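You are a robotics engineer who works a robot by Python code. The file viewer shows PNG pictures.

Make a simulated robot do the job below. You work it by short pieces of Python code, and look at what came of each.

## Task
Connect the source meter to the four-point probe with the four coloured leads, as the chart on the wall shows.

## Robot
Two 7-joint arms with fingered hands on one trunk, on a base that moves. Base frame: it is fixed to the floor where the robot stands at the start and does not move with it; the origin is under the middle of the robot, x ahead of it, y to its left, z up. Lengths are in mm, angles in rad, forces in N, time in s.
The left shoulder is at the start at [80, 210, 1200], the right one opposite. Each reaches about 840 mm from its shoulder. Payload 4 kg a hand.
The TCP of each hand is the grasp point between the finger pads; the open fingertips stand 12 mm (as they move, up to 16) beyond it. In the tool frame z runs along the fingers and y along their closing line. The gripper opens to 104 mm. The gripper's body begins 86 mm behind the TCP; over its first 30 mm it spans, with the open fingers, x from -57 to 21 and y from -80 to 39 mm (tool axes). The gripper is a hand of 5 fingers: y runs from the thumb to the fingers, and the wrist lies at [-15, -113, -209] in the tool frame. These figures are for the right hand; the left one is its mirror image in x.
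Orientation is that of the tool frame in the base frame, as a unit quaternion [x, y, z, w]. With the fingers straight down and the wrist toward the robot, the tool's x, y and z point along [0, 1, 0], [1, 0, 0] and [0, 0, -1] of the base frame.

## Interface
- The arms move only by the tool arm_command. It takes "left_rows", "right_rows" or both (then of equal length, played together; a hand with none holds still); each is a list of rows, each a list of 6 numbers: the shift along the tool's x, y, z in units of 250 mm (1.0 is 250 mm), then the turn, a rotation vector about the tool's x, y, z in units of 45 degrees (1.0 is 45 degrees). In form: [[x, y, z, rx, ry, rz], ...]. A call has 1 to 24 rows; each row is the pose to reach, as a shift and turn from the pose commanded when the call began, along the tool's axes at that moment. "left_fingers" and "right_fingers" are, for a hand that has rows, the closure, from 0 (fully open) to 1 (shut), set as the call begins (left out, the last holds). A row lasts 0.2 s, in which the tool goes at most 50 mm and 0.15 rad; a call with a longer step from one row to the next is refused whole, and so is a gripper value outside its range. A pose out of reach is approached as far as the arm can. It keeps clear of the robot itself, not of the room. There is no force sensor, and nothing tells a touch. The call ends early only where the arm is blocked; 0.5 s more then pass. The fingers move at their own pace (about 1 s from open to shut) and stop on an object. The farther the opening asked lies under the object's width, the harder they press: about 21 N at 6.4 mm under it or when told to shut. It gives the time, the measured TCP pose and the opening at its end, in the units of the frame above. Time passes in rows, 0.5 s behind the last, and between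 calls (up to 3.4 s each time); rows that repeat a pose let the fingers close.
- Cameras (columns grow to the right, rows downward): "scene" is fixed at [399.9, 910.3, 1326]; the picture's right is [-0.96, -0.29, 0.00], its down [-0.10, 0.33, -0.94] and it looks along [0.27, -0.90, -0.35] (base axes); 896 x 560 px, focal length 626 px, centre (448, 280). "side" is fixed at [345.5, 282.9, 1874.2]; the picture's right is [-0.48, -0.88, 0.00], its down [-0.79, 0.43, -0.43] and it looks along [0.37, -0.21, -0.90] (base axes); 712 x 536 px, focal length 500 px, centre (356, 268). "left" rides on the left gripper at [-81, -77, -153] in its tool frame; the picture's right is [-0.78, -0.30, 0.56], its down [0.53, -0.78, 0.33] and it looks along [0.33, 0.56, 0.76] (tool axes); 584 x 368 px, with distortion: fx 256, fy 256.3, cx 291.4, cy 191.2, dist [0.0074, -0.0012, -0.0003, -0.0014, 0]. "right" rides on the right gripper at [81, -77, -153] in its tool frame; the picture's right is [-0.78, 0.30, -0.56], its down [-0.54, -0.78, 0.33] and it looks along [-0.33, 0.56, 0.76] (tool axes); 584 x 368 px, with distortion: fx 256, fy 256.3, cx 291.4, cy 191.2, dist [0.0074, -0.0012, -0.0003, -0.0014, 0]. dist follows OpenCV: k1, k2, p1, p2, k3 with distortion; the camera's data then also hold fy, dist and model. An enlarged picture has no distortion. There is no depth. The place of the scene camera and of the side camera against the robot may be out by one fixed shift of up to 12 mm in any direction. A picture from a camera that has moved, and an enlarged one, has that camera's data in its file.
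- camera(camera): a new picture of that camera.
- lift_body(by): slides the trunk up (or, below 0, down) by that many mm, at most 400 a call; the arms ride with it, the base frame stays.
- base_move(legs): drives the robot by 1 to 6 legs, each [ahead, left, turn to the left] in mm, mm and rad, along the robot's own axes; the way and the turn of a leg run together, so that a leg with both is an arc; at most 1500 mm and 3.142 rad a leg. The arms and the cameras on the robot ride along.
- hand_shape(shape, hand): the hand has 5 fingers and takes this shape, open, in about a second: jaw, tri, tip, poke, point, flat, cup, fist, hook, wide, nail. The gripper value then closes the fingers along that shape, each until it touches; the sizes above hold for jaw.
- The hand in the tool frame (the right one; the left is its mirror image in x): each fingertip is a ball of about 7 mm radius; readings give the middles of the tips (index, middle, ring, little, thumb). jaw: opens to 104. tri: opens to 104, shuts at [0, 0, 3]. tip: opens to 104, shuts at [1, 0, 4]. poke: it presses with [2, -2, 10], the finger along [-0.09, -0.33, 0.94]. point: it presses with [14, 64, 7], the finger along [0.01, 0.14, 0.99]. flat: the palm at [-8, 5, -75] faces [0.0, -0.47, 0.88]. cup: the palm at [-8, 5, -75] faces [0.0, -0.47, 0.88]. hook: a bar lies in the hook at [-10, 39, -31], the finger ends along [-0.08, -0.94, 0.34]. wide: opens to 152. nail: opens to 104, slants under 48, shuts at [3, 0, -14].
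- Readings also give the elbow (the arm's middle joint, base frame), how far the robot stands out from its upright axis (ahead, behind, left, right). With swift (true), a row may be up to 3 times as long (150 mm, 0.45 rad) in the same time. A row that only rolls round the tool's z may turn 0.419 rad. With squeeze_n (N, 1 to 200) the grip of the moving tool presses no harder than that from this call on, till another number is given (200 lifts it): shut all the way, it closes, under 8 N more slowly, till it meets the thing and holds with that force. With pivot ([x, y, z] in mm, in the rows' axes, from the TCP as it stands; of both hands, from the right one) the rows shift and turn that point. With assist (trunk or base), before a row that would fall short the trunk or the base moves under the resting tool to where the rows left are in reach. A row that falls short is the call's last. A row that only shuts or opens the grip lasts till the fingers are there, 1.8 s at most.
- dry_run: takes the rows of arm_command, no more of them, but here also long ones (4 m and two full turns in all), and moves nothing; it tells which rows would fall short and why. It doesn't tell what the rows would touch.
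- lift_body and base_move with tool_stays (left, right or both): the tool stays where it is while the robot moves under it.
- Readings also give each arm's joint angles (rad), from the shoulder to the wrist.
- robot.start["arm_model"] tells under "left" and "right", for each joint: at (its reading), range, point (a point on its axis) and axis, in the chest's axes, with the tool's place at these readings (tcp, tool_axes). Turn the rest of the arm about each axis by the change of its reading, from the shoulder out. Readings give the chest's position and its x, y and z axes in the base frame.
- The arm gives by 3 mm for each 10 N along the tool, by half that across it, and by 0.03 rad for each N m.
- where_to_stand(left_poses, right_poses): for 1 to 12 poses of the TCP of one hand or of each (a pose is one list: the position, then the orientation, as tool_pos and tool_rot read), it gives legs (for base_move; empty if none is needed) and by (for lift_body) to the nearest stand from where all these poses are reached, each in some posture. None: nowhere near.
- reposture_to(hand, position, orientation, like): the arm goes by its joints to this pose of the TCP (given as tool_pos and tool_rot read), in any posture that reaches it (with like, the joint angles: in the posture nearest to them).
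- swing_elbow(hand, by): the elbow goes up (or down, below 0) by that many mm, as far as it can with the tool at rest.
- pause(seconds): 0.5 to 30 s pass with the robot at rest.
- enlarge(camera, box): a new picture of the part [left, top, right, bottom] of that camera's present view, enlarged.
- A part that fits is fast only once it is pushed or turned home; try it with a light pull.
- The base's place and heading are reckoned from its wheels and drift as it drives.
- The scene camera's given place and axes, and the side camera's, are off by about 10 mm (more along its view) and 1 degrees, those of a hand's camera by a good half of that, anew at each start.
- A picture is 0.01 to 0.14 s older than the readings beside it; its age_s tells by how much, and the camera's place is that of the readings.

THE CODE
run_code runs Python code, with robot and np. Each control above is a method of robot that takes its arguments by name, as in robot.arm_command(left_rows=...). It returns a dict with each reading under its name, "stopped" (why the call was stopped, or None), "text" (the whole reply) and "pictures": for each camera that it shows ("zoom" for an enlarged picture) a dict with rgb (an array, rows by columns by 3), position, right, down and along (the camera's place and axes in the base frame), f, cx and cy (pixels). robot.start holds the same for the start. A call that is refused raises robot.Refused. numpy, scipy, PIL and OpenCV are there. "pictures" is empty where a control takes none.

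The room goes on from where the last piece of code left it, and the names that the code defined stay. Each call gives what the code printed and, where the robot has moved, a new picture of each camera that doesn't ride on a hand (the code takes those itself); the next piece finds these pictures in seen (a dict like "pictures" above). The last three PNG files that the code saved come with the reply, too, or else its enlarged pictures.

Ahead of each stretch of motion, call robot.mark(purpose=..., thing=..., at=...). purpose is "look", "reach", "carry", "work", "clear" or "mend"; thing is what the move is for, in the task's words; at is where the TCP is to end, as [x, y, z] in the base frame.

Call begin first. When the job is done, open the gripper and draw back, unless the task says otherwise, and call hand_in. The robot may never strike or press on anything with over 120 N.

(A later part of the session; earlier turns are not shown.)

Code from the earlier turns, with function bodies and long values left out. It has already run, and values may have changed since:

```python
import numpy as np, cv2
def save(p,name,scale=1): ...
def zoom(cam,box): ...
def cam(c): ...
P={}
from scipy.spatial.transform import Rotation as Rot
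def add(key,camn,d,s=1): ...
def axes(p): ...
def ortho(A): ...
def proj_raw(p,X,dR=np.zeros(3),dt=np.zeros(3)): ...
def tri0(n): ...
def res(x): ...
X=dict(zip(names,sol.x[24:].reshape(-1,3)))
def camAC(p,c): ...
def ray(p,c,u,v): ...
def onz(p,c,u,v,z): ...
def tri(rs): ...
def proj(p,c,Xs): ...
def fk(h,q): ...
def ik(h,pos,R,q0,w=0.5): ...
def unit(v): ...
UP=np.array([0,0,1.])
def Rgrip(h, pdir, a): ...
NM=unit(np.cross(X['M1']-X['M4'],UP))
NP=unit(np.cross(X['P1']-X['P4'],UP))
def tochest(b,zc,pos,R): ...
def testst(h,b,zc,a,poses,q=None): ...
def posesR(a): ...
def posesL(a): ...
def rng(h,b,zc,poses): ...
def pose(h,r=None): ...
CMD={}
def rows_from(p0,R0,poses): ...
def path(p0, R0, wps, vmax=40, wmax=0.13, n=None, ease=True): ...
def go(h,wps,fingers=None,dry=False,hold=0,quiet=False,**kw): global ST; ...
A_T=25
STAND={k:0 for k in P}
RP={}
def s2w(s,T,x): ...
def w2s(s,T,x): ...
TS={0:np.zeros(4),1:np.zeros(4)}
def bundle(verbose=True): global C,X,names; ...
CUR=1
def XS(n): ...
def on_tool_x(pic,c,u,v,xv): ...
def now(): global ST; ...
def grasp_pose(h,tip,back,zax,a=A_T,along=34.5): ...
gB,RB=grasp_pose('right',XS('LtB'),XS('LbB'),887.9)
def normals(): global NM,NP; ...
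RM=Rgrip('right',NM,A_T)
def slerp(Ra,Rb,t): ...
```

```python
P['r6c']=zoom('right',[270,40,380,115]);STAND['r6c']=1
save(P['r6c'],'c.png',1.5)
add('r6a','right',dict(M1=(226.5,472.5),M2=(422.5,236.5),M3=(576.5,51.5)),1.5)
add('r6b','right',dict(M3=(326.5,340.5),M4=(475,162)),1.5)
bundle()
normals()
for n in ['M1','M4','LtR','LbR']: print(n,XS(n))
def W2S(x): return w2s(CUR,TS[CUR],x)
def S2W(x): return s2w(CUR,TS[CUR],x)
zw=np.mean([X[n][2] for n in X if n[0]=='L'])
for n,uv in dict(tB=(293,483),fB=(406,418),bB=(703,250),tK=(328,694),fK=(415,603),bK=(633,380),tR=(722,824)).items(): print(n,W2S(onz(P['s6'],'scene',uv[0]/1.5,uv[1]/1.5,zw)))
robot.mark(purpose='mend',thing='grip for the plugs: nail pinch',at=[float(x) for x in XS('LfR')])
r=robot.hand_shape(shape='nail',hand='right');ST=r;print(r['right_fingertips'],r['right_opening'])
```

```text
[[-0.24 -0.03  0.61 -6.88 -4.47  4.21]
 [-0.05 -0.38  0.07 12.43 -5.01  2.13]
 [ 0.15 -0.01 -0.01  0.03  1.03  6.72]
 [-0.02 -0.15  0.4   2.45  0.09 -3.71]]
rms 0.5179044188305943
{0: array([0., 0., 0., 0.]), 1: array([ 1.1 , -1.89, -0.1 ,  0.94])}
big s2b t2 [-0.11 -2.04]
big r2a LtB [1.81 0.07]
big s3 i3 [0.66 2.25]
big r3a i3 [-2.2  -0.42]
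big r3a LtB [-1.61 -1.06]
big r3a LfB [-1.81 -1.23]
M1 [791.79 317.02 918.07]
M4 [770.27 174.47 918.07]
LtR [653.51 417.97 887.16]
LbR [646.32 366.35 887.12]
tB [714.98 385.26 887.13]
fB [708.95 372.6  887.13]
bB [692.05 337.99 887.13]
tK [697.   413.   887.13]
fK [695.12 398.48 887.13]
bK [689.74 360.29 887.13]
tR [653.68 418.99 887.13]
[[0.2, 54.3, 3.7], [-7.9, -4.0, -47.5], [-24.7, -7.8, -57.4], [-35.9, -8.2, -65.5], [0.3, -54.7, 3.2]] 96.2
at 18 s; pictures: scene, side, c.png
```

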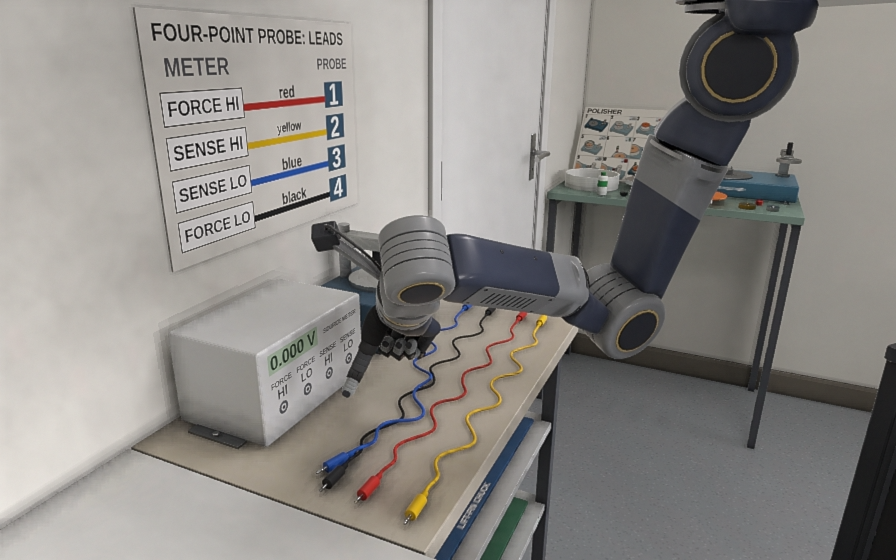

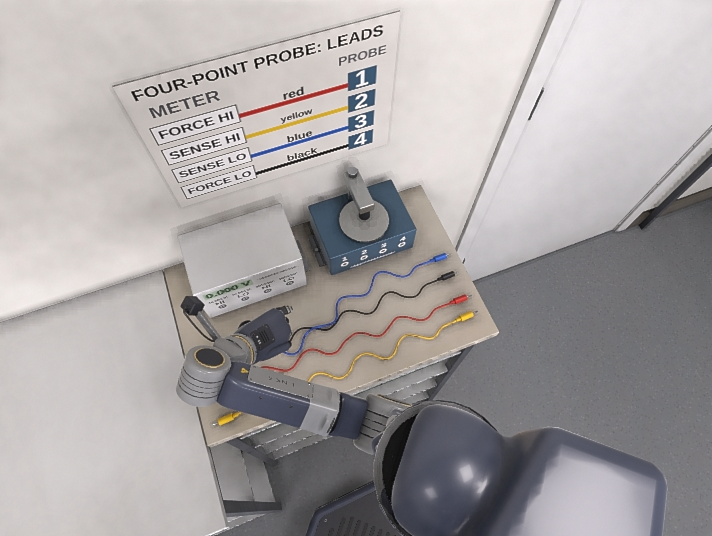

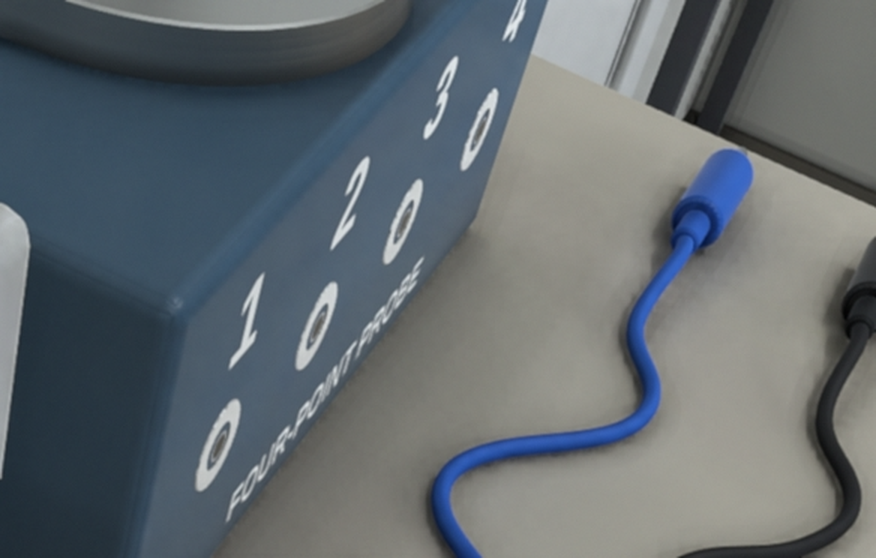

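```python
add('r6c','right',dict(P1=(218,445),P2=(316.5,326),P3=(403.5,221.5),P4=(479.5,129)),1.5)
dK=unit((XS('LtK')-XS('LbK'))*[1,1,0]);RK=Rgrip('right',dK,20)
robot.mark(purpose='mend',thing='blue plug lying against the black plug',at=[694,388,895])
r=go('right',[(np.array([695,340,955.]),slerp(CMD['right'][1],RK,.6)),(np.array([693,384,925.]),RK)],fingers=0.78,vmax=30)
P['r7']=zoom('right',[230,180,370,320]);P['s7']=zoom('scene',[280,400,420,500])
save(P['r7'],'a.png',2);save(P['s7'],'b.png',1.5);STAND['r7']=1;STAND['s7']=1
print(r['right_fingertips'])
```

```text
rows 12 pos [691.8 381.2 927.2] err [-1.2 -2.8  2.2] rot err deg [-0.04 -0.35 -0.2 ] open 23.2 tips [3.1, 18.9, -14.4] [1.7, -19.5, -15.1] q [1.025, 0.054, -0.855, 1.806, -0.122, -1.131, 0.782] elbow [322.5, 164.0, 1018.6] chest z 1318.9
[[3.1, 18.9, -14.4], [-8.0, -4.1, -47.1], [-24.8, -6.8, -54.7], [-37.6, -7.9, -61.8], [1.7, -19.5, -15.1]]
at 22 s; pictures: scene, side, a.png, b.png
```

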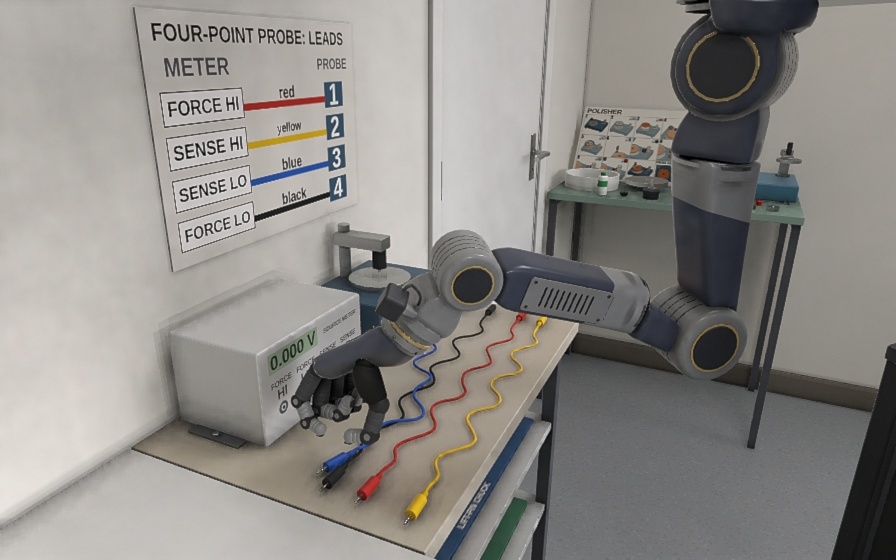

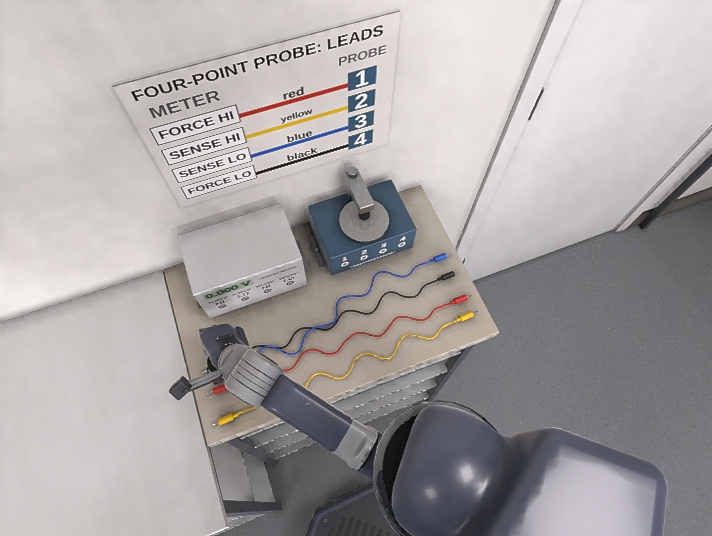

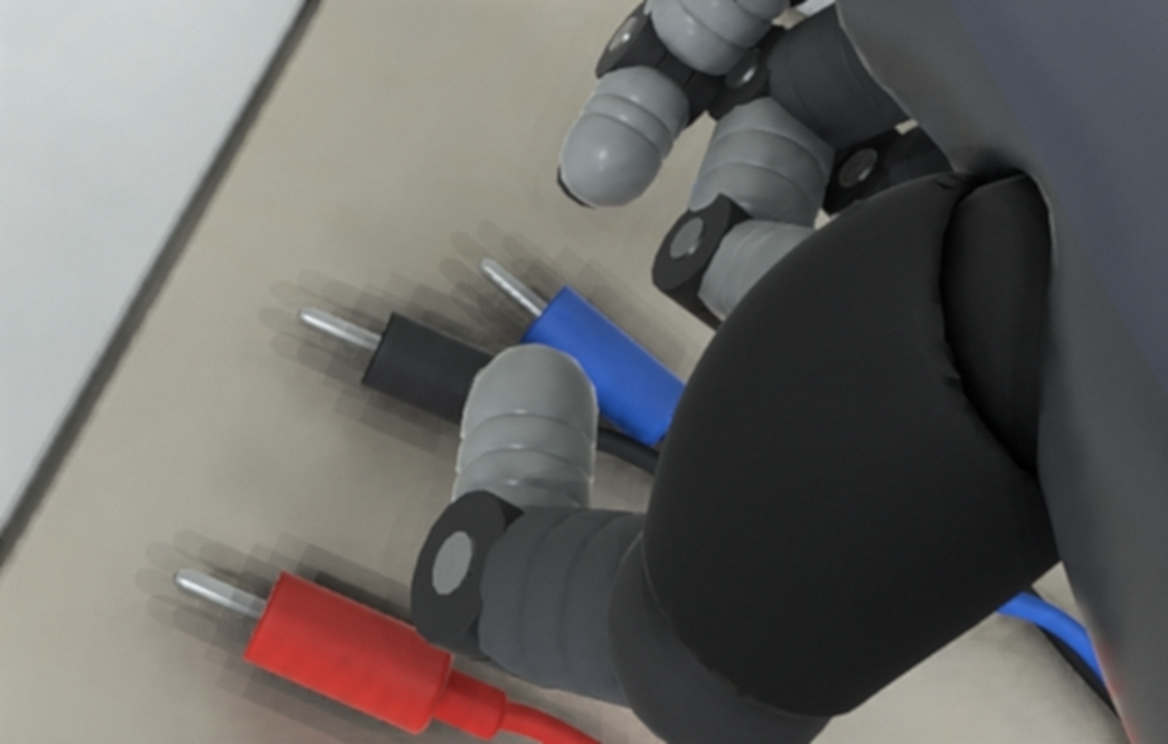

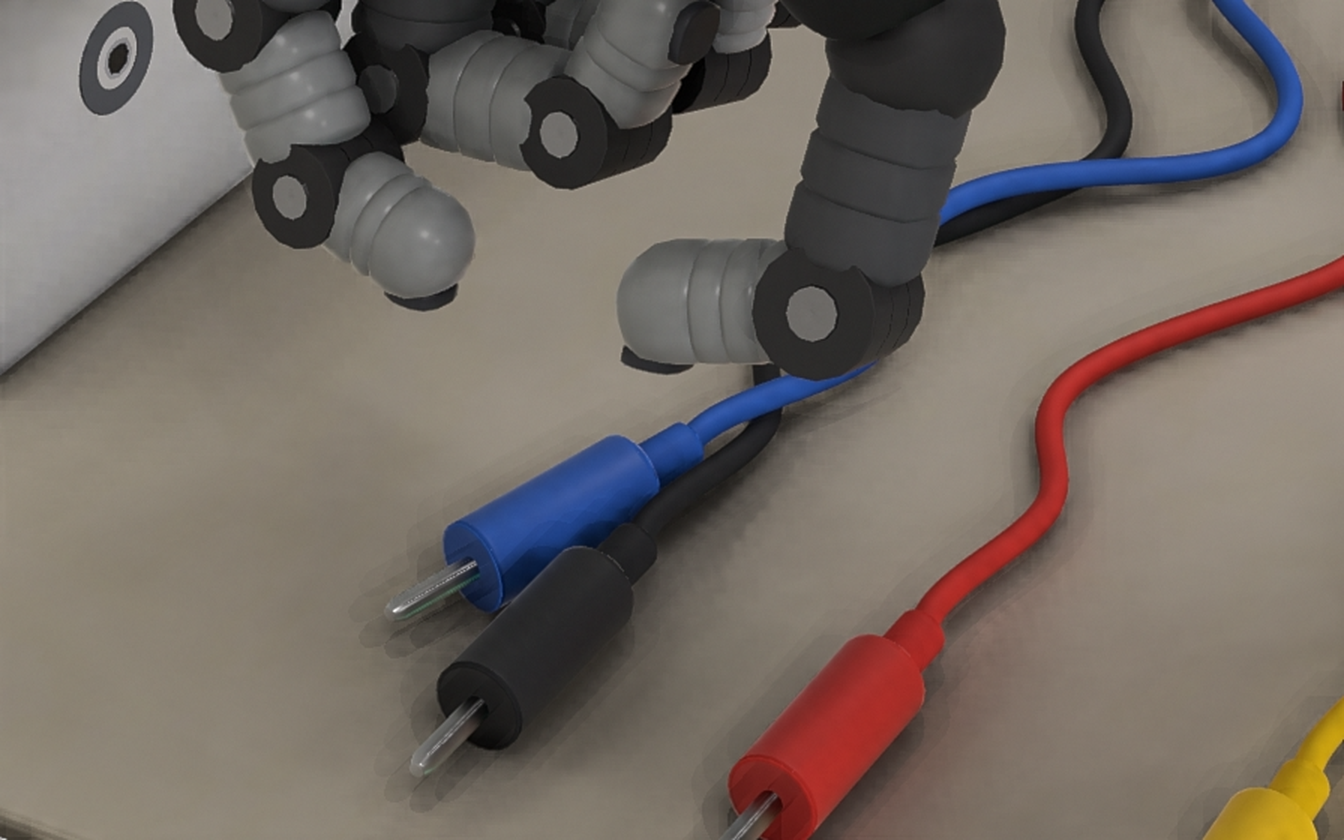

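```python
p,R=pose('right')
def rayS(pic,c,u,v):
    o,d=ray(pic,c,u,v)
    if c in ('scene','side'): o2=W2S(o);return o2,W2S(o+d)-o2
    return o,d
def T_(x): return R.T@(x-p)
for n,a,b in [('thumb IP cap',(811,314),(452,562)),('index DIP cap',(289,197),(623,40)),('mid DIP cap',(558,134),(686,237)),('index ball',(420,240),(612,157)),('thumb ball',(679,303),(533,410)),('Btip',(387,613),(483,262)),('Bfront',(472,567),(542,311)),('Ktip',(414,771),(300,314)),('Kfront',(479,706),(377,343))]:
    x,e=tri([rayS(P['s7'],'scene',a[0]/1.5,a[1]/1.5),rayS(P['r7'],'right',b[0]/2,b[1]/2)]);print(n,T_(x),e,x)
for n,uv,xv in [('thumb nail edge',(623,355),2),('thumb nail back',(690,370),2),('thumb nail bottom',(660,374),5),('index nail edge',(457,292),1),('index nail bottom',(425,310),5),('index PIP cap',(213,17),15),('IP bottom',(818,379),10),('DIP bottom',(295,248),11),('midDIP bottom',(565,188),-1)]:
    print(n,on_tool_x(P['s7'],'scene',uv[0]/1.5,uv[1]/1.5,xv))
for n,uv,z in [('Bboot',(690,437),888),('Kboot',(640,540),887.2),('Kcable1',(690,487),886),('Kcable2',(750,440),885),('Kcable3',(768,375),884),('Bcable',(770,397),889)]: print(n,W2S(onz(P['s7'],'scene',uv[0]/1.5,uv[1]/1.5,z)))
```

```text
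thumb IP cap [  9.29 -40.54 -19.27] [0.63, 0.63] [651.68 388.2  948.24]
index DIP cap [  9.15  36.27 -16.06] [0.15, 0.15] [728.07 379.94 945.64]
mid DIP cap [ -1.13   4.64 -30.12] [0.71, 0.71] [694.88 369.38 955.14]
index ball [  3.21  19.96 -13.28] [0.57, 0.57] [711.35 377.3  940.9 ]
thumb ball [  2.78 -18.47 -14.07] [0.7, 0.7] [673.12 381.24 941.26]
Btip [-8.75 23.59 40.54] [0.3, 0.3] [716.14 383.94 886.25]
Bfront [-20.5   18.95  35.99] [0.63, 0.63] [710.02 371.99 886.48]
Ktip [14.82  2.39 49.26] [0.23, 0.23] [698.12 411.44 886.  ]
Kfront [ 2.16  2.18 44.15] [0.75, 0.75] [696.27 397.92 886.46]
thumb nail edge [  2.   -11.94  -5.34]
thumb nail back [  2.   -21.79  -5.82]
thumb nail bottom [  5.   -19.21  -5.32]
index nail edge [ 1.   14.07 -7.07]
index nail bottom [ 5.   16.04 -5.04]
index PIP cap [ 15.    47.64 -38.2 ]
IP bottom [ 10.   -43.88 -11.9 ]
DIP bottom [ 11.    32.95 -10.37]
midDIP bottom [ -1.     1.62 -23.4 ]
Bboot [692.39 338.92 888.1 ]
Kboot [689.71 361.21 887.3 ]
Kcable1 [688.88 346.91 886.1 ]
Kcable2 [685.95 333.27 885.1 ]
Kcable3 [690.36 316.94 884.1 ]
Bcable [684.91 328.31 889.1 ]
at 22 s; pictures: none, as the robot has not moved
```

```python
CMD['right']=(CMD['right'][0]+np.array([-0.8,-1.7,2.1]),CMD['right'][1])
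A_N=7
NB={'right':np.array([2.5,0,-5.]),'left':np.array([-2.5,0,-5.])}
def dirv(deg): return np.array([np.cos(np.radians(deg)),np.sin(np.radians(deg)),0])
def nailpose(h,pt,d,a=A_N):
    Rr=Rgrip(h,d,a);return np.array(pt,float)-Rr@NB[h],Rr
ZT=880.5
q1,R1=nailpose('right',[698.5,349.5,ZT+9.5],dirv(76))
robot.mark(purpose='mend',thing='slide the blue plug clear of the black plug',at=[float(x) for x in q1+[30,0,0]])
r=go('right',[(q1+[0,4,18],R1),(q1,R1)],vmax=14,hold=1)
P['r8']=zoom('right',[230,170,370,290]);P['s8']=zoom('scene',[280,420,400,500])
save(P['r8'],'a.png',2);save(P['s8'],'b.png',1.5);STAND['r8']=1;STAND['s8']=1
```

```text
rows 6 pos [697.2 350.1 883.5] err [-0.85  2.42 -1.23] rot err deg [ 0.35  0.   -0.07] open 23.2 tips [3.1, 18.9, -14.4] [1.7, -19.5, -15.1] q [1.03, 0.129, -0.976, 1.665, -0.335, -1.244, 0.976] elbow [346.1, 154.0, 1020.4] chest z 1320.9
at 23 s; pictures: scene, side, a.png, b.png
```

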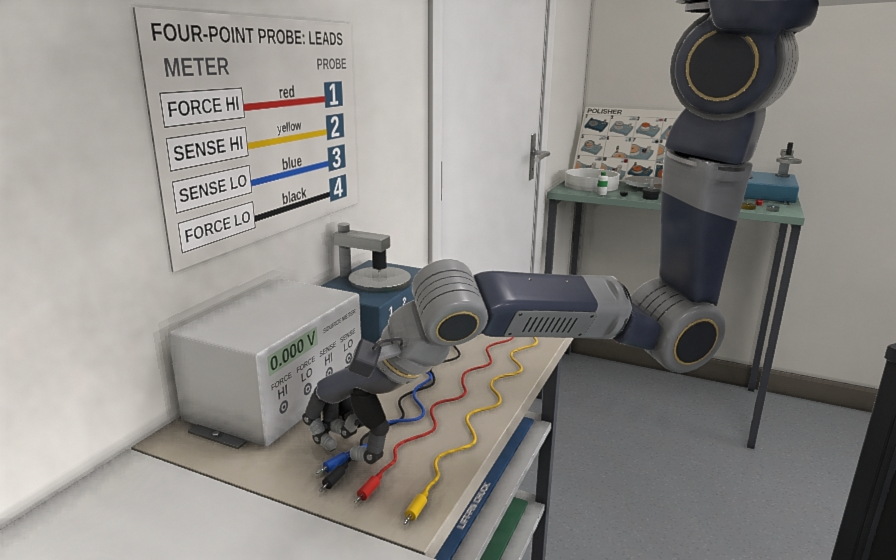

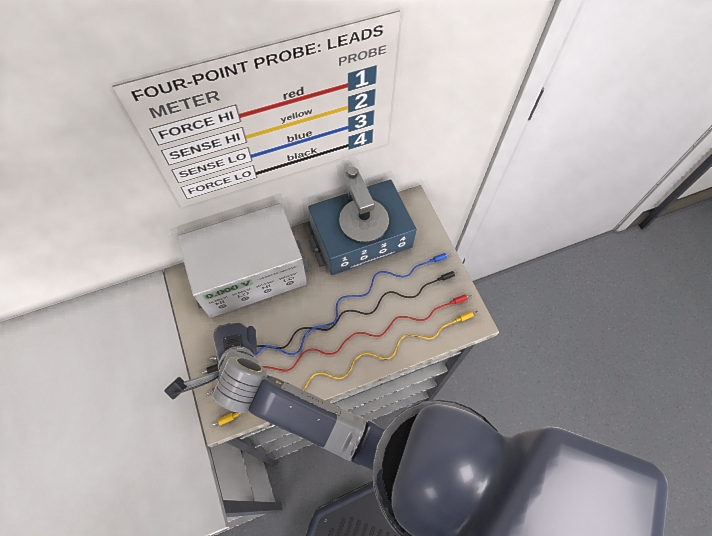

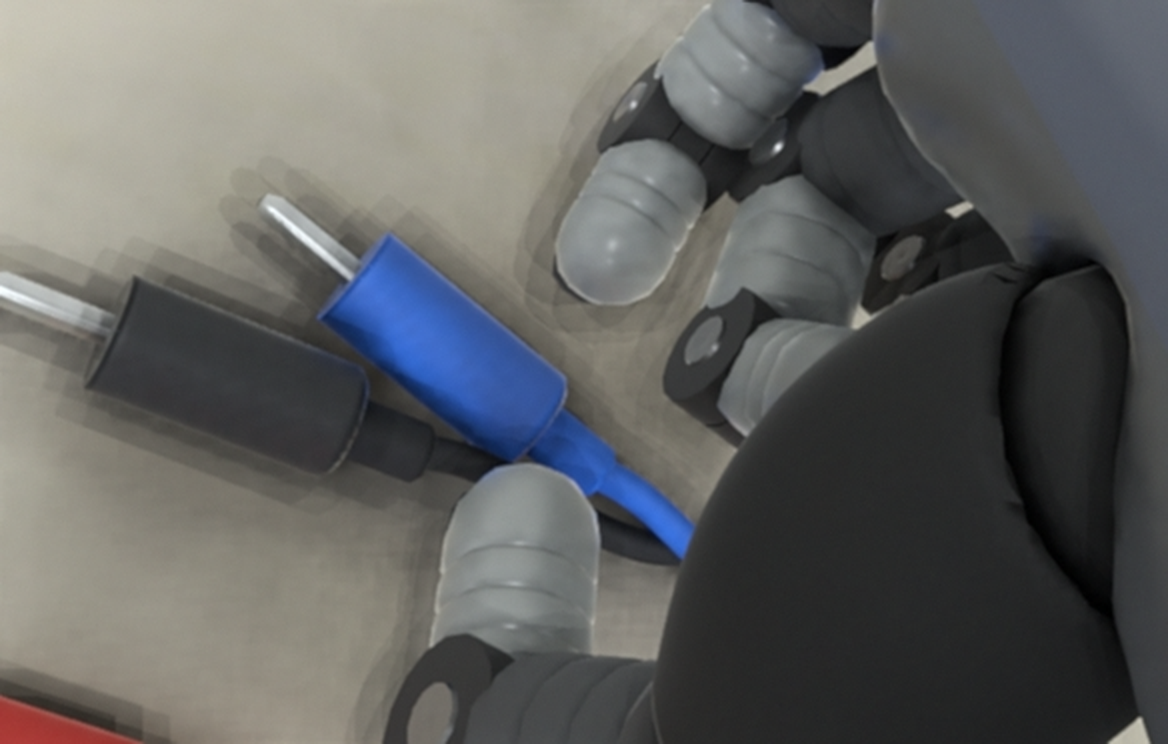

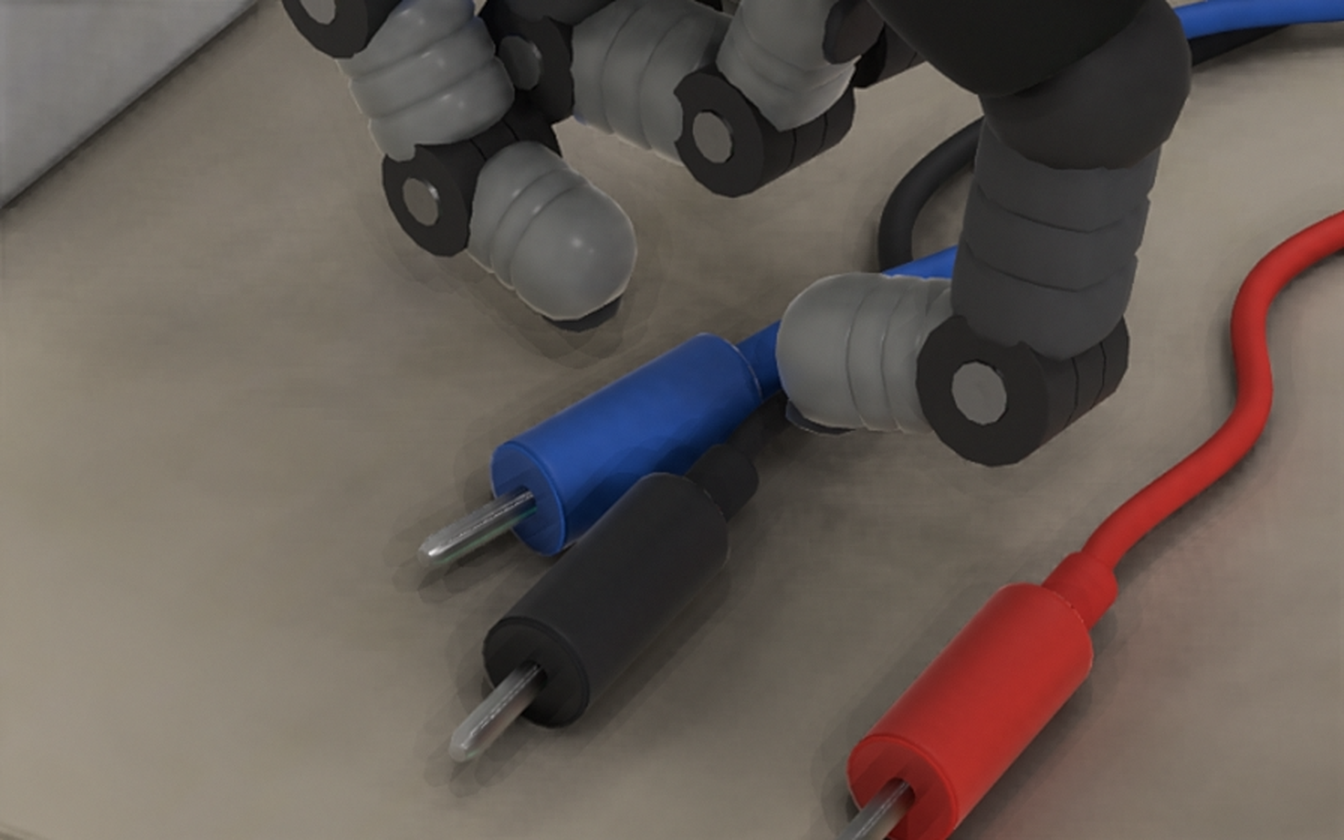

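```python
c0=CMD['right'][0].copy()
r=go('right',[(c0+[7,2.5,0],R1),(c0+[32,6,-1],R1)],vmax=9)
P['r9']=zoom('right',[230,170,370,290]);P['s9']=zoom('scene',[260,410,380,490])
save(P['r9'],'a.png',2);save(P['s9'],'b.png',1.5);STAND['r9']=1;STAND['s9']=1
```

```text
rows 4 pos [729.7 353.5 884.7] err [-0.35 -0.18  0.97] rot err deg [ 0.03  0.05 -0.24] open 23.3 tips [3.1, 18.9, -14.4] [1.7, -19.5, -15.1] q [0.951, 0.278, -0.955, 1.557, -0.244, -1.255, 1.038] elbow [389.2, 146.4, 1029.7] chest z 1321.0
at 24 s; pictures: scene, side, a.png, b.png
```

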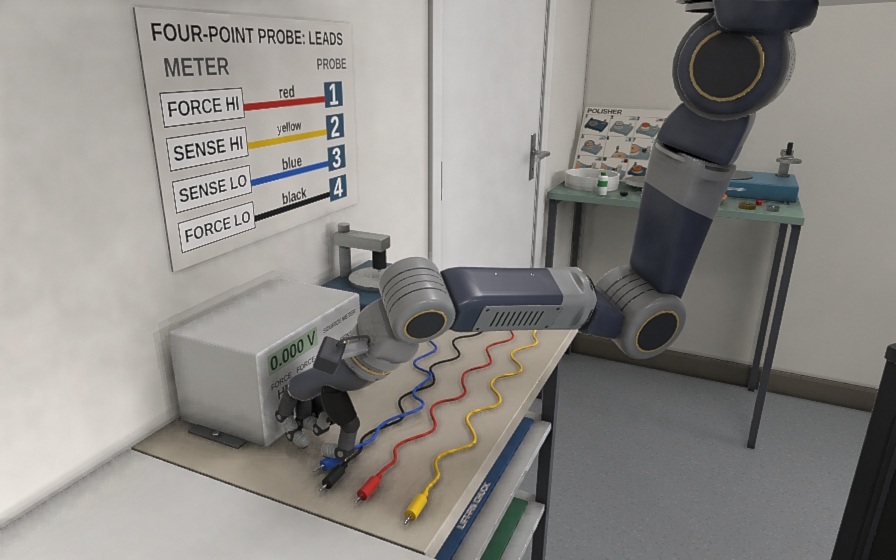

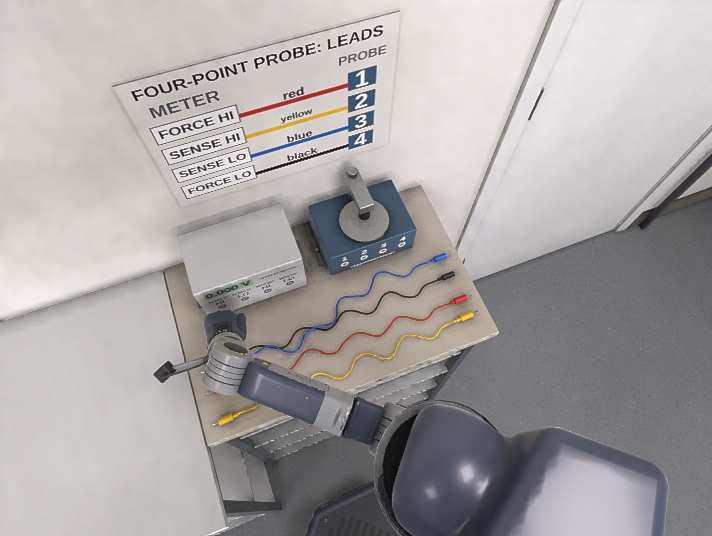

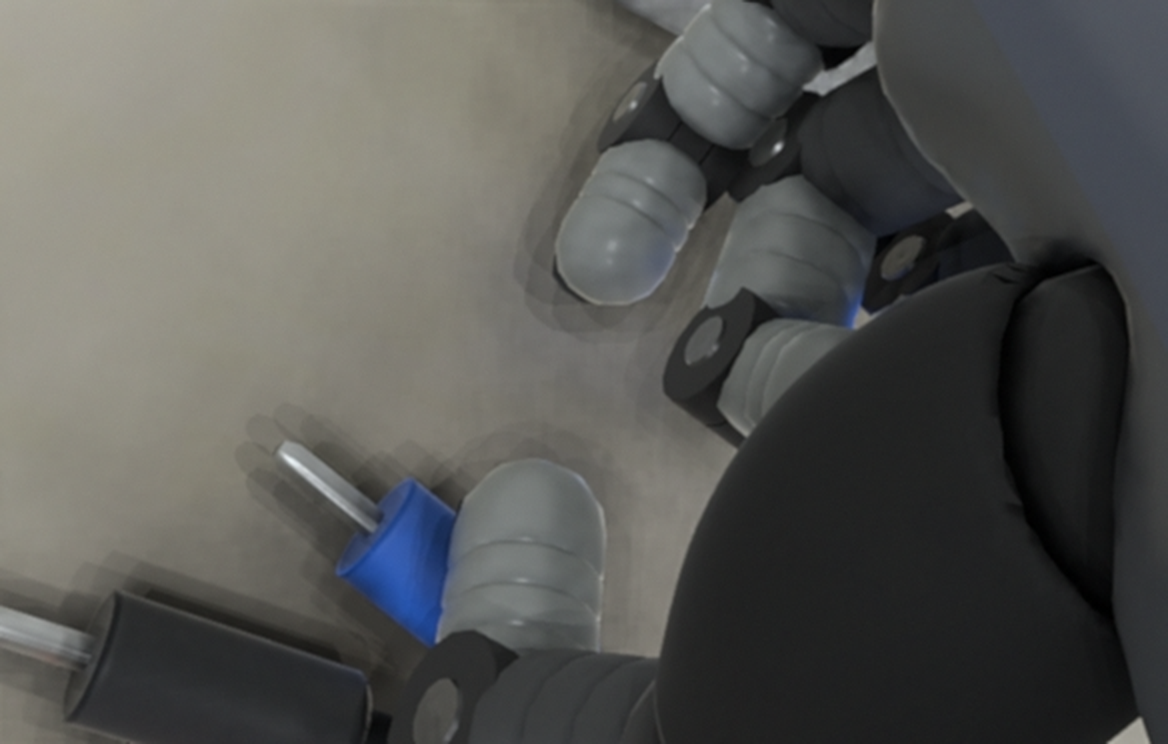

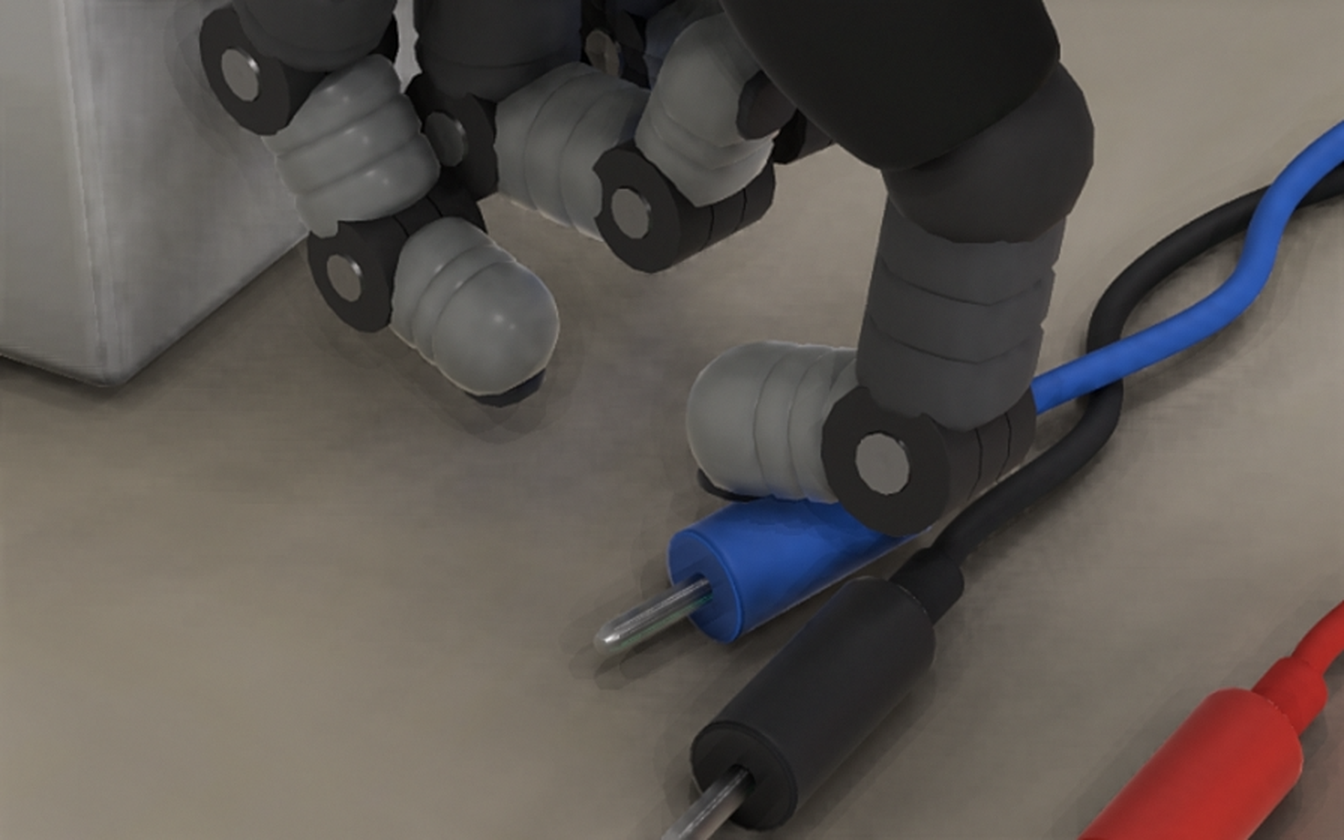

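```python
p,R=pose('right')
def tri2(ps,a,sa,pr,b,sb,h='right'):
    return tri([rayS(P[ps],'scene',a[0]/sa,a[1]/sa),rayS(P[pr],h,b[0]/sb,b[1]/sb)])
for n,a,b in [('Btip',(597,644),(279,445)),('Bfront',(704,589),(373,522)),('Kfront',(742,775),(88,651)),('index ball',(496,331),(612,248)),('thumb ball',(760,415),(530,535))]:
    x,e=tri2('s9',a,1.5,'r9',b,2);print(n,x,e,T_(x))
for n,a,b in [('Btip',(420,556),(262,199)),('Bfront',(527,501),(353,272)),('Kfront',(537,673),(108,324))]:
    print('before',n,tri2('s8',a,1.5,'r8',b,2))
for n,uv in [('B rear',(547,418)),('B boot',(606,479)),('K rear',(352,424)),('K boot',(428,453)),('K cable',(490,466)),('K cable',(620,538))]:
    o,d=rayS(P['r8'],'right',uv[0]/2,uv[1]/2);print(n,o+d*(886.3-o[2])/d[2])
```

```text
Btip [721.82 381.07 885.03] [0.39, 0.39] [ 24.64 -14.42   2.72]
Bfront [715.74 368.58 884.45] [0.55, 0.55] [ 11.07 -17.24   1.63]
Kfront [696.96 396.96 885.58] [0.47, 0.47] [ 33.92 -42.42   3.33]
index ball [751.23 347.39 896.46] [0.51, 0.51] [  0.81  22.36 -11.77]
thumb ball [714.29 355.94 898.49] [0.38, 0.38] [  0.26 -15.55 -13.84]
before Btip (array([715.94, 384.52, 886.76]), [0.34, 0.34])
before Bfront (array([710.08, 372.03, 886.2 ]), [0.67, 0.67])
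before Kfront (array([696.13, 398.29, 886.72]), [0.93, 0.93])
B rear [699.24 345.26 886.3 ]
B boot [693.62 336.69 886.3 ]
K rear [692.84 369.52 886.3 ]
K boot [691.62 359.97 886.3 ]
K cable [691.84 352.08 886.3 ]
K cable [686.98 334.28 886.3 ]
at 24 s; pictures: none, as the robot has not moved
```

```python
def nailpose(h,pt,d,a=A_N,roll=0):
    Rr=Rgrip(h,d,a)@Rot.from_euler('x',roll,degrees=True).as_matrix();return np.array(pt,float)-Rr@NB[h],Rr
ZT=880.0
q2,R2=nailpose('right',[705.5,352,ZT+19],dirv(65),roll=8)
c0=CMD['right'][0].copy()
robot.mark(purpose='mend',thing='pick the blue plug up again',at=[float(x) for x in q2-[0,0,18]])
r=go('right',[(c0+[-1,0,9],R1),(q2,R2)],vmax=12,wmax=.1)
P['r10']=zoom('right',[230,170,370,290]);P['s10']=zoom('scene',[280,420,400,500])
save(P['r10'],'a.png',2);save(P['s10'],'b.png',1.5);STAND['r10']=1;STAND['s10']=1
```

```text
rows 4 pos [701.8 351.4 894.6] err [-2.28  0.81  0.82] rot err deg [ 0.02 -0.11 -0.2 ] open 23.3 tips [3.1, 18.9, -14.4] [1.8, -20.5, -14.5] q [0.881, 0.3, -0.899, 1.604, -0.185, -1.475, 1.182] elbow [397.1, 150.5, 1031.5] chest z 1320.9
at 26 s; pictures: scene, side, a.png, b.png
```

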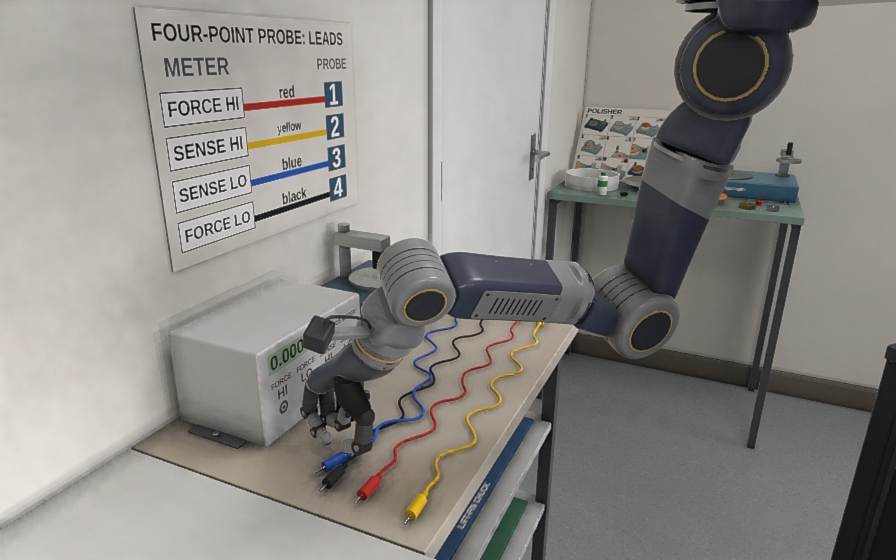

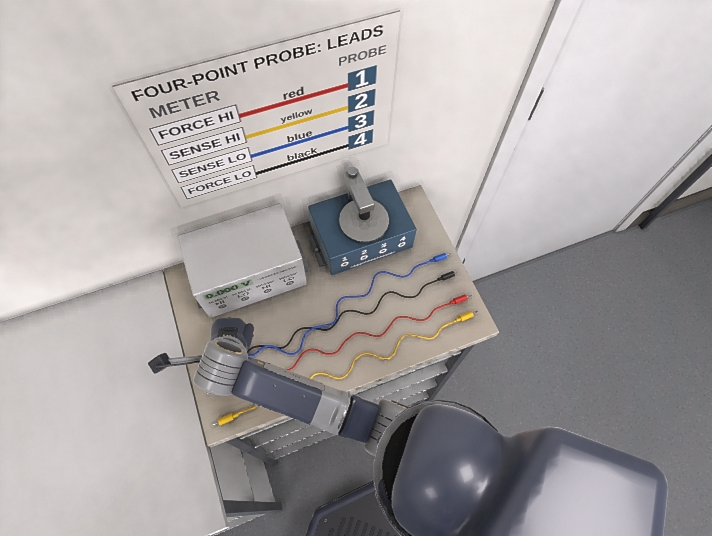

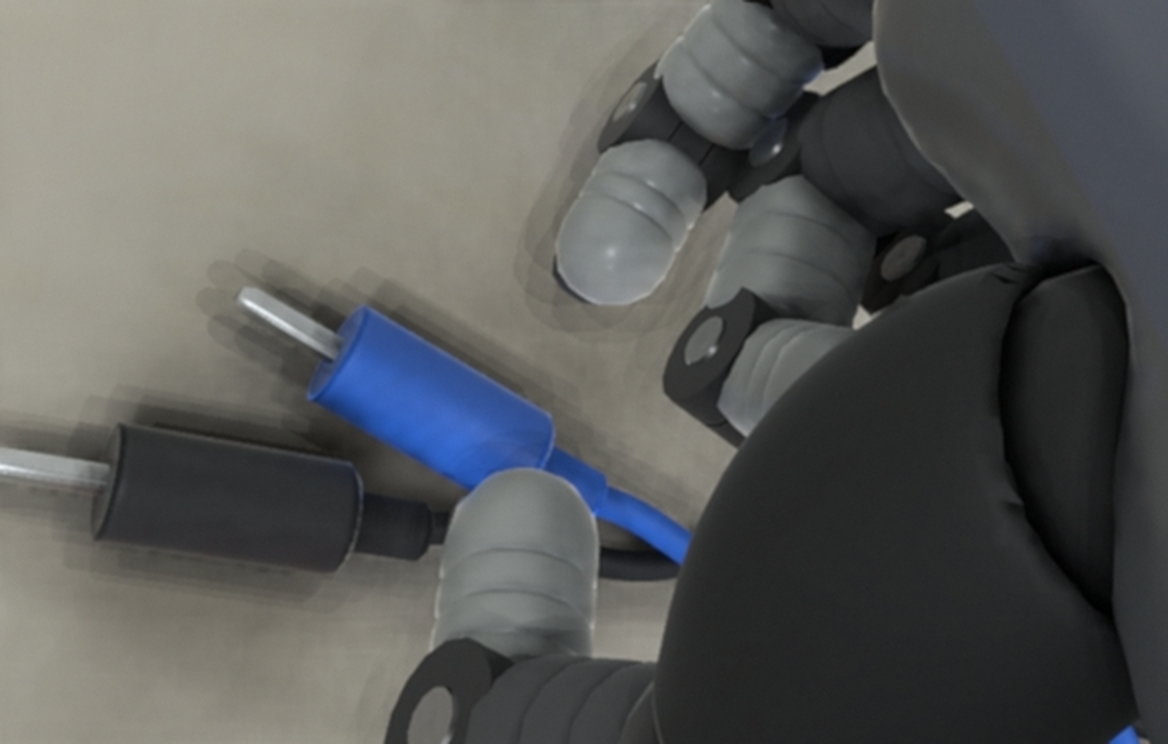

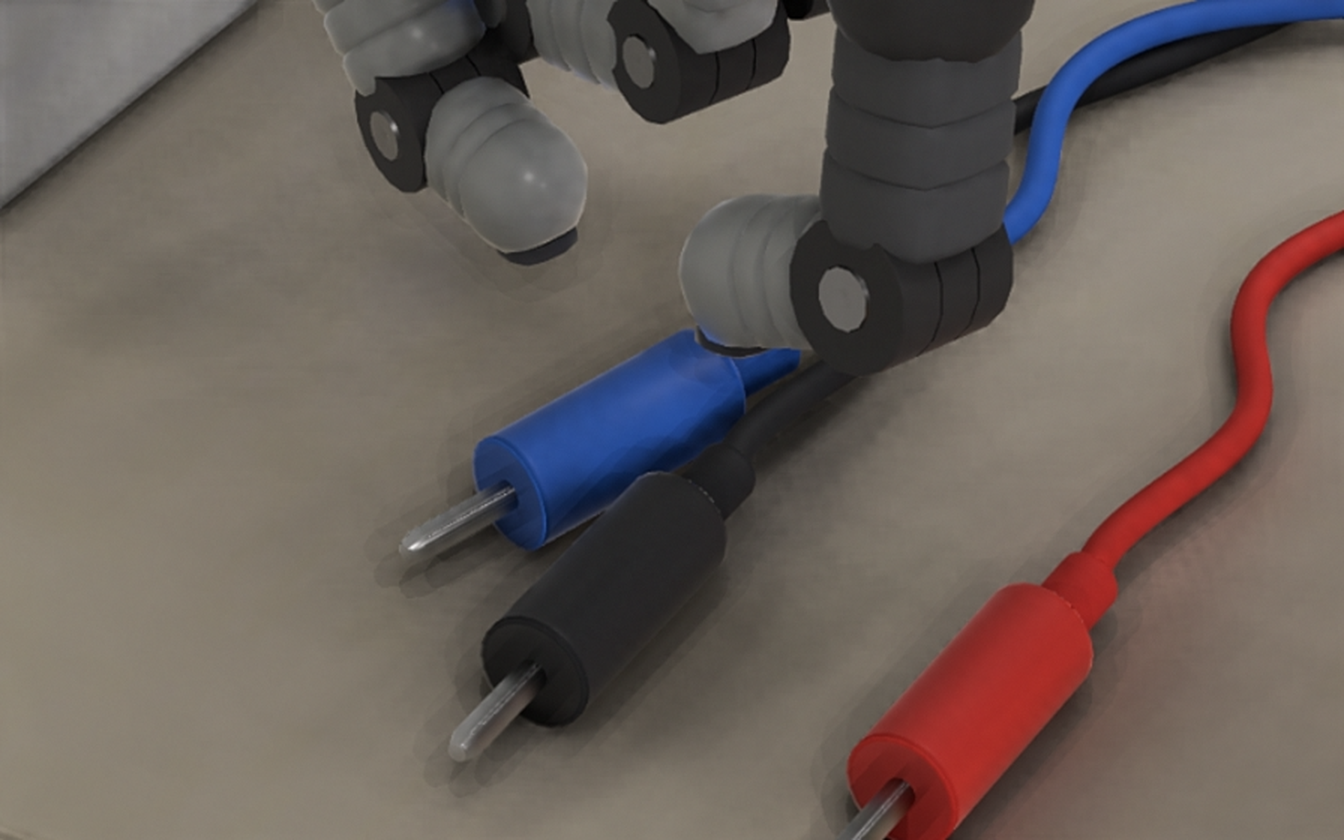

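```python
p,R=pose('right');Q={}
for n,a,b in [('Btip',(400,551),(238,294)),('Bfront',(510,492),(338,347)),('Kfront',(537,673),(104,477)),('index ball',(523,186),(612,248)),('thumb ball',(751,268),(526,540)),('IPcap',(843,299),(431,724))]:
    x,e=tri2('s10',a,1.5,'r10',b,2);Q[n]=x;print(n,x,e,T_(x))
zz=Q['Bfront'][2]
for n,uv in [('B rear',(540,452)),('B boot',(597,500)),('K rear',(349,517)),('K boot',(426,529))]:
    o,d=rayS(P['r10'],'right',uv[0]/2,uv[1]/2);Q[n]=o+d*(zz-o[2])/d[2];print(n,Q[n])
d=Q['Btip']-Q['B boot'];print(np.degrees(np.arctan2(d[1],d[0])),np.linalg.norm(d))
print('N',p+R@NB['right'])
```

```text
Btip [718.79 384.07 886.27] [0.52, 0.52] [35.49  3.22 12.46]
Bfront [712.94 371.18 885.76] [0.98, 0.98] [21.38  3.24 11.22]
Kfront [696.66 397.84 885.8 ] [1.12, 1.12] [ 38.45 -22.3   16.86]
index ball [723.75 343.3  904.25] [0.64, 0.64] [  3.18  21.81 -12.45]
thumb ball [689.33 357.57 909.82] [0.65, 0.65] [  2.15 -15.86 -13.02]
IPcap [671.76 371.91 919.08] [0.59, 0.59] [  8.75 -38.82 -18.42]
B rear [702.2  344.98 885.76]
B boot [696.5  337.17 885.76]
K rear [693.83 369.83 885.76]
K boot [692.6  360.17 885.76]
64.57788271974944 51.93466923885428
N [703.22 352.8  899.82]
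at 26 s; pictures: none, as the robot has not moved
```

```python
p_,R_=pose('right');pc=P['r10']
CAM_T={'right':(R_.T@(pc['position']-p_),R_.T@ortho(axes(pc)).T)};print(CAM_T['right'][0],CAM_T['right'][1].T)
def tool_from_pic(pic,h='right'):
    Rt=ortho(axes(pic)).T@CAM_T[h][1].T;return pic['position']-Rt@CAM_T[h][0],Rt
cm={7:(np.array([693,384,925.])+[-.8,-1.7,2.1],RK),8:(q1,R1),9:(q1+[32,6,-1],R1),10:(q2,R2)}
dip={7:(289,197),8:(420,201),9:(343,277),10:(384,134)};mid={7:(558,134),8:(714,136),9:(630,213),10:(639,60)}
kf={7:(377,343),8:(108,324),9:(88,651),10:(104,477)}
for k in cm:
    pm,Rm=tool_from_pic(P['r%d'%k]);out=[]
    for nm,(pp,RR) in (('read',(pm,Rm)),('cmd',cm[k])):
        o,d=rayS(P['s%d'%k],'scene',dip[k][0]/1.5,dip[k][1]/1.5);x=pp+RR@np.array([9.15,36.27,-16.06]);e=o+d*((x-o)@d)-x
        o2,d2=ray(P['r%d'%k],'right',kf[k][0]/2,kf[k][1]/2);o2=pp+RR@Rm.T@(o2-pm);d2=RR@Rm.T@d2
        print(k,nm,'scene miss',e,'Kfront',o2+d2*(886.3-o2[2])/d2[2])
    print('   read-cmd',pm-cm[k][0])
```

```text
[  83.22  -74.93 -152.13] [[-0.78  0.3  -0.56]
 [-0.53 -0.78  0.33]
 [-0.33  0.56  0.76]]
7 read scene miss [1.38 0.55 0.37] Kfront [697.11 398.06 886.3 ]
7 cmd scene miss [-0.85 -0.87  0.5 ] Kfront [699.17 399.39 886.3 ]
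   read-cmd [-2.24 -1.28  0.1 ]
8 read scene miss [1.64 0.74 0.24] Kfront [697.24 398.4  886.3 ]
8 cmd scene miss [-0.33 -0.17 -0.02] Kfront [699.38 398.55 886.3 ]
   read-cmd [-2.41 -0.07  0.35]
9 read scene miss [ 1.63  1.13 -0.13] Kfront [697.27 397.31 886.3 ]
9 cmd scene miss [ 0.41 -1.01  1.64] Kfront [698.23 399.46 886.3 ]
   read-cmd [-1.44 -1.78  2.09]
10 read scene miss [0.87 0.05 0.6 ] Kfront [697.6  398.46 886.3 ]
10 cmd scene miss [-0.64 -0.69  0.43] Kfront [699.61 397.77 886.3 ]
   read-cmd [-2.28  0.81  0.82]
at 26 s; pictures: none, as the robot has not moved
```

```python
rd={'R0':(577.3,-126.1,1261.0),'h3':(577.5,-126.5,1260.8),'R1':(656.3,561.8,1379.0),'R2':(730.1,375.8,942.3),'r3a':(750.7,365.4,893.4),'r4a':(752.3,365,893.4),'r5a':(741.2,355.7,939.2),'R6':(701.5,261.7,960.1),'r7':(691.8,381.2,927.2),'r8':(697.2,350.1,883.5),'r9':(729.7,353.5,884.7),'r10':(701.8,351.4,894.6)}
Rc=CAM_T['right'][1];oo=[]
for k,v in rd.items():
    Rt=ortho(axes(P[k])).T@Rc.T;oo.append(Rt.T@(P[k]['position']-v));print(k,oo[-1])
print(np.mean(oo,0),np.std(oo,0))
# mount orientation: average from start readings
CAM_T['right']=(np.array([81.,-77,-153]),Rc)
Rl=Rot.from_quat(robot.start['left_tool_rot']).as_matrix();CAM_T['left']=(np.array([-81.,-77,-153]),Rl.T@ortho(axes(P['L0'])).T)
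for nm,k in (('2','R2'),('3','r3a')):
    pp,RR=tool_from_pic(P[k]);RP['i'+nm]=(1,pp+RR@[0.4,20.8,4.3]);RP['t'+nm]=(1,pp+RR@[-0.2,-21.8,2.6]);print(pp)
bundle();normals()
for k in cm: print(k,tool_from_pic(P['r%d'%k])[0]-cm[k][0])
for n in ['M1','M2','M3','M4','LtK','LfK','LbK']: print(n,XS(n))
```

```text
R0 [  81.08  -75.53 -152.5 ]
h3 [  81.2   -75.55 -152.5 ]
R1 [  80.26  -76.13 -152.67]
R2 [  82.08  -77.36 -151.65]
r3a [  80.44  -76.76 -152.59]
r4a [  81.36  -76.16 -152.82]
r5a [  80.77  -77.87 -151.93]
R6 [  81.3   -75.89 -152.25]
r7 [  82.85  -76.73 -152.27]
r8 [  80.65  -75.84 -154.04]
r9 [  81.56  -75.6  -153.46]
r10 [  83.22  -74.93 -152.13]
[  81.4   -76.19 -152.57] [0.88 0.81 0.62]
[729.95 377.38 941.54]
[750.89 365.03 892.79]
[[-0.28  0.02  0.63 -6.81 -2.99  3.38]
 [-0.02 -0.33  0.14 12.81 -5.71  1.35]
 [ 0.22 -0.    0.03 -0.1   0.97  6.93]
 [-0.18 -0.23  0.43  1.75  0.96 -3.59]]
rms 0.5134113263409225
{0: array([0., 0., 0., 0.]), 1: array([ 1.38, -1.18, -0.23,  0.94])}
big s2b i2 [-0.42  1.51]
big r2a LtB [1.71 0.21]
big s3 t3 [ 1.22 -1.78]
big r3a LfB [-1.66 -1.42]
7 [0.1  0.85 0.05]
8 [ 0.17  1.68 -0.24]
9 [ 1.13 -0.04  1.48]
10 [ 0.47  2.11 -0.05]
M1 [792.1  317.15 917.15]
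M2 [784.98 269.34 917.1 ]
M3 [777.8  221.76 917.16]
M4 [770.72 174.25 917.15]
LtK [697.08 412.19 886.26]
LfK [695.64 399.08 886.3 ]
LbK [691.06 360.68 886.1 ]
at 26 s; pictures: none, as the robot has not moved
```

```python
ZT=879.8
CMD['right']=(CMD['right'][0]+np.array([0.4,1.2,0.2]),CMD['right'][1])
q3,R3=nailpose('right',[703.0,350.9,ZT+1.2],dirv(71),roll=8)
r=go('right',[(q3+[0,0,11],R3),(q3,R3)],vmax=7,wmax=.08)
def look(n,rbox=[230,170,370,290],sbox=[280,420,400,500],h='right'):
    P['r%s'%n]=zoom(h,rbox);P['s%s'%n]=zoom('scene',sbox);STAND['r%s'%n]=CUR;STAND['s%s'%n]=CUR
    save(P['r%s'%n],'a.png',2);save(P['s%s'%n],'b.png',1.5)
    global p,R
    p,R=tool_from_pic(P['r%s'%n],h);print('tool',p,'-cmd',p-CMD[h][0],np.degrees(Rot.from_matrix(R@CMD[h][1].T).as_rotvec()))
look(11)
```

```text
rows 4 pos [701.2 348.5 875.3] err [-0.53 -0.85 -0.48] rot err deg [-0.13 -0.22  0.03] open 23.5 tips [3.1, 18.9, -14.4] [1.8, -20.5, -14.5] q [0.939, 0.248, -0.902, 1.588, -0.173, -1.367, 1.04] elbow [379.2, 149.3, 1026.3] chest z 1320.9
tool [700.91 349.05 876.17] -cmd [-0.82 -0.3   0.39] [-0.18 -0.03 -0.16]
at 27 s; pictures: scene, side, a.png, b.png
```

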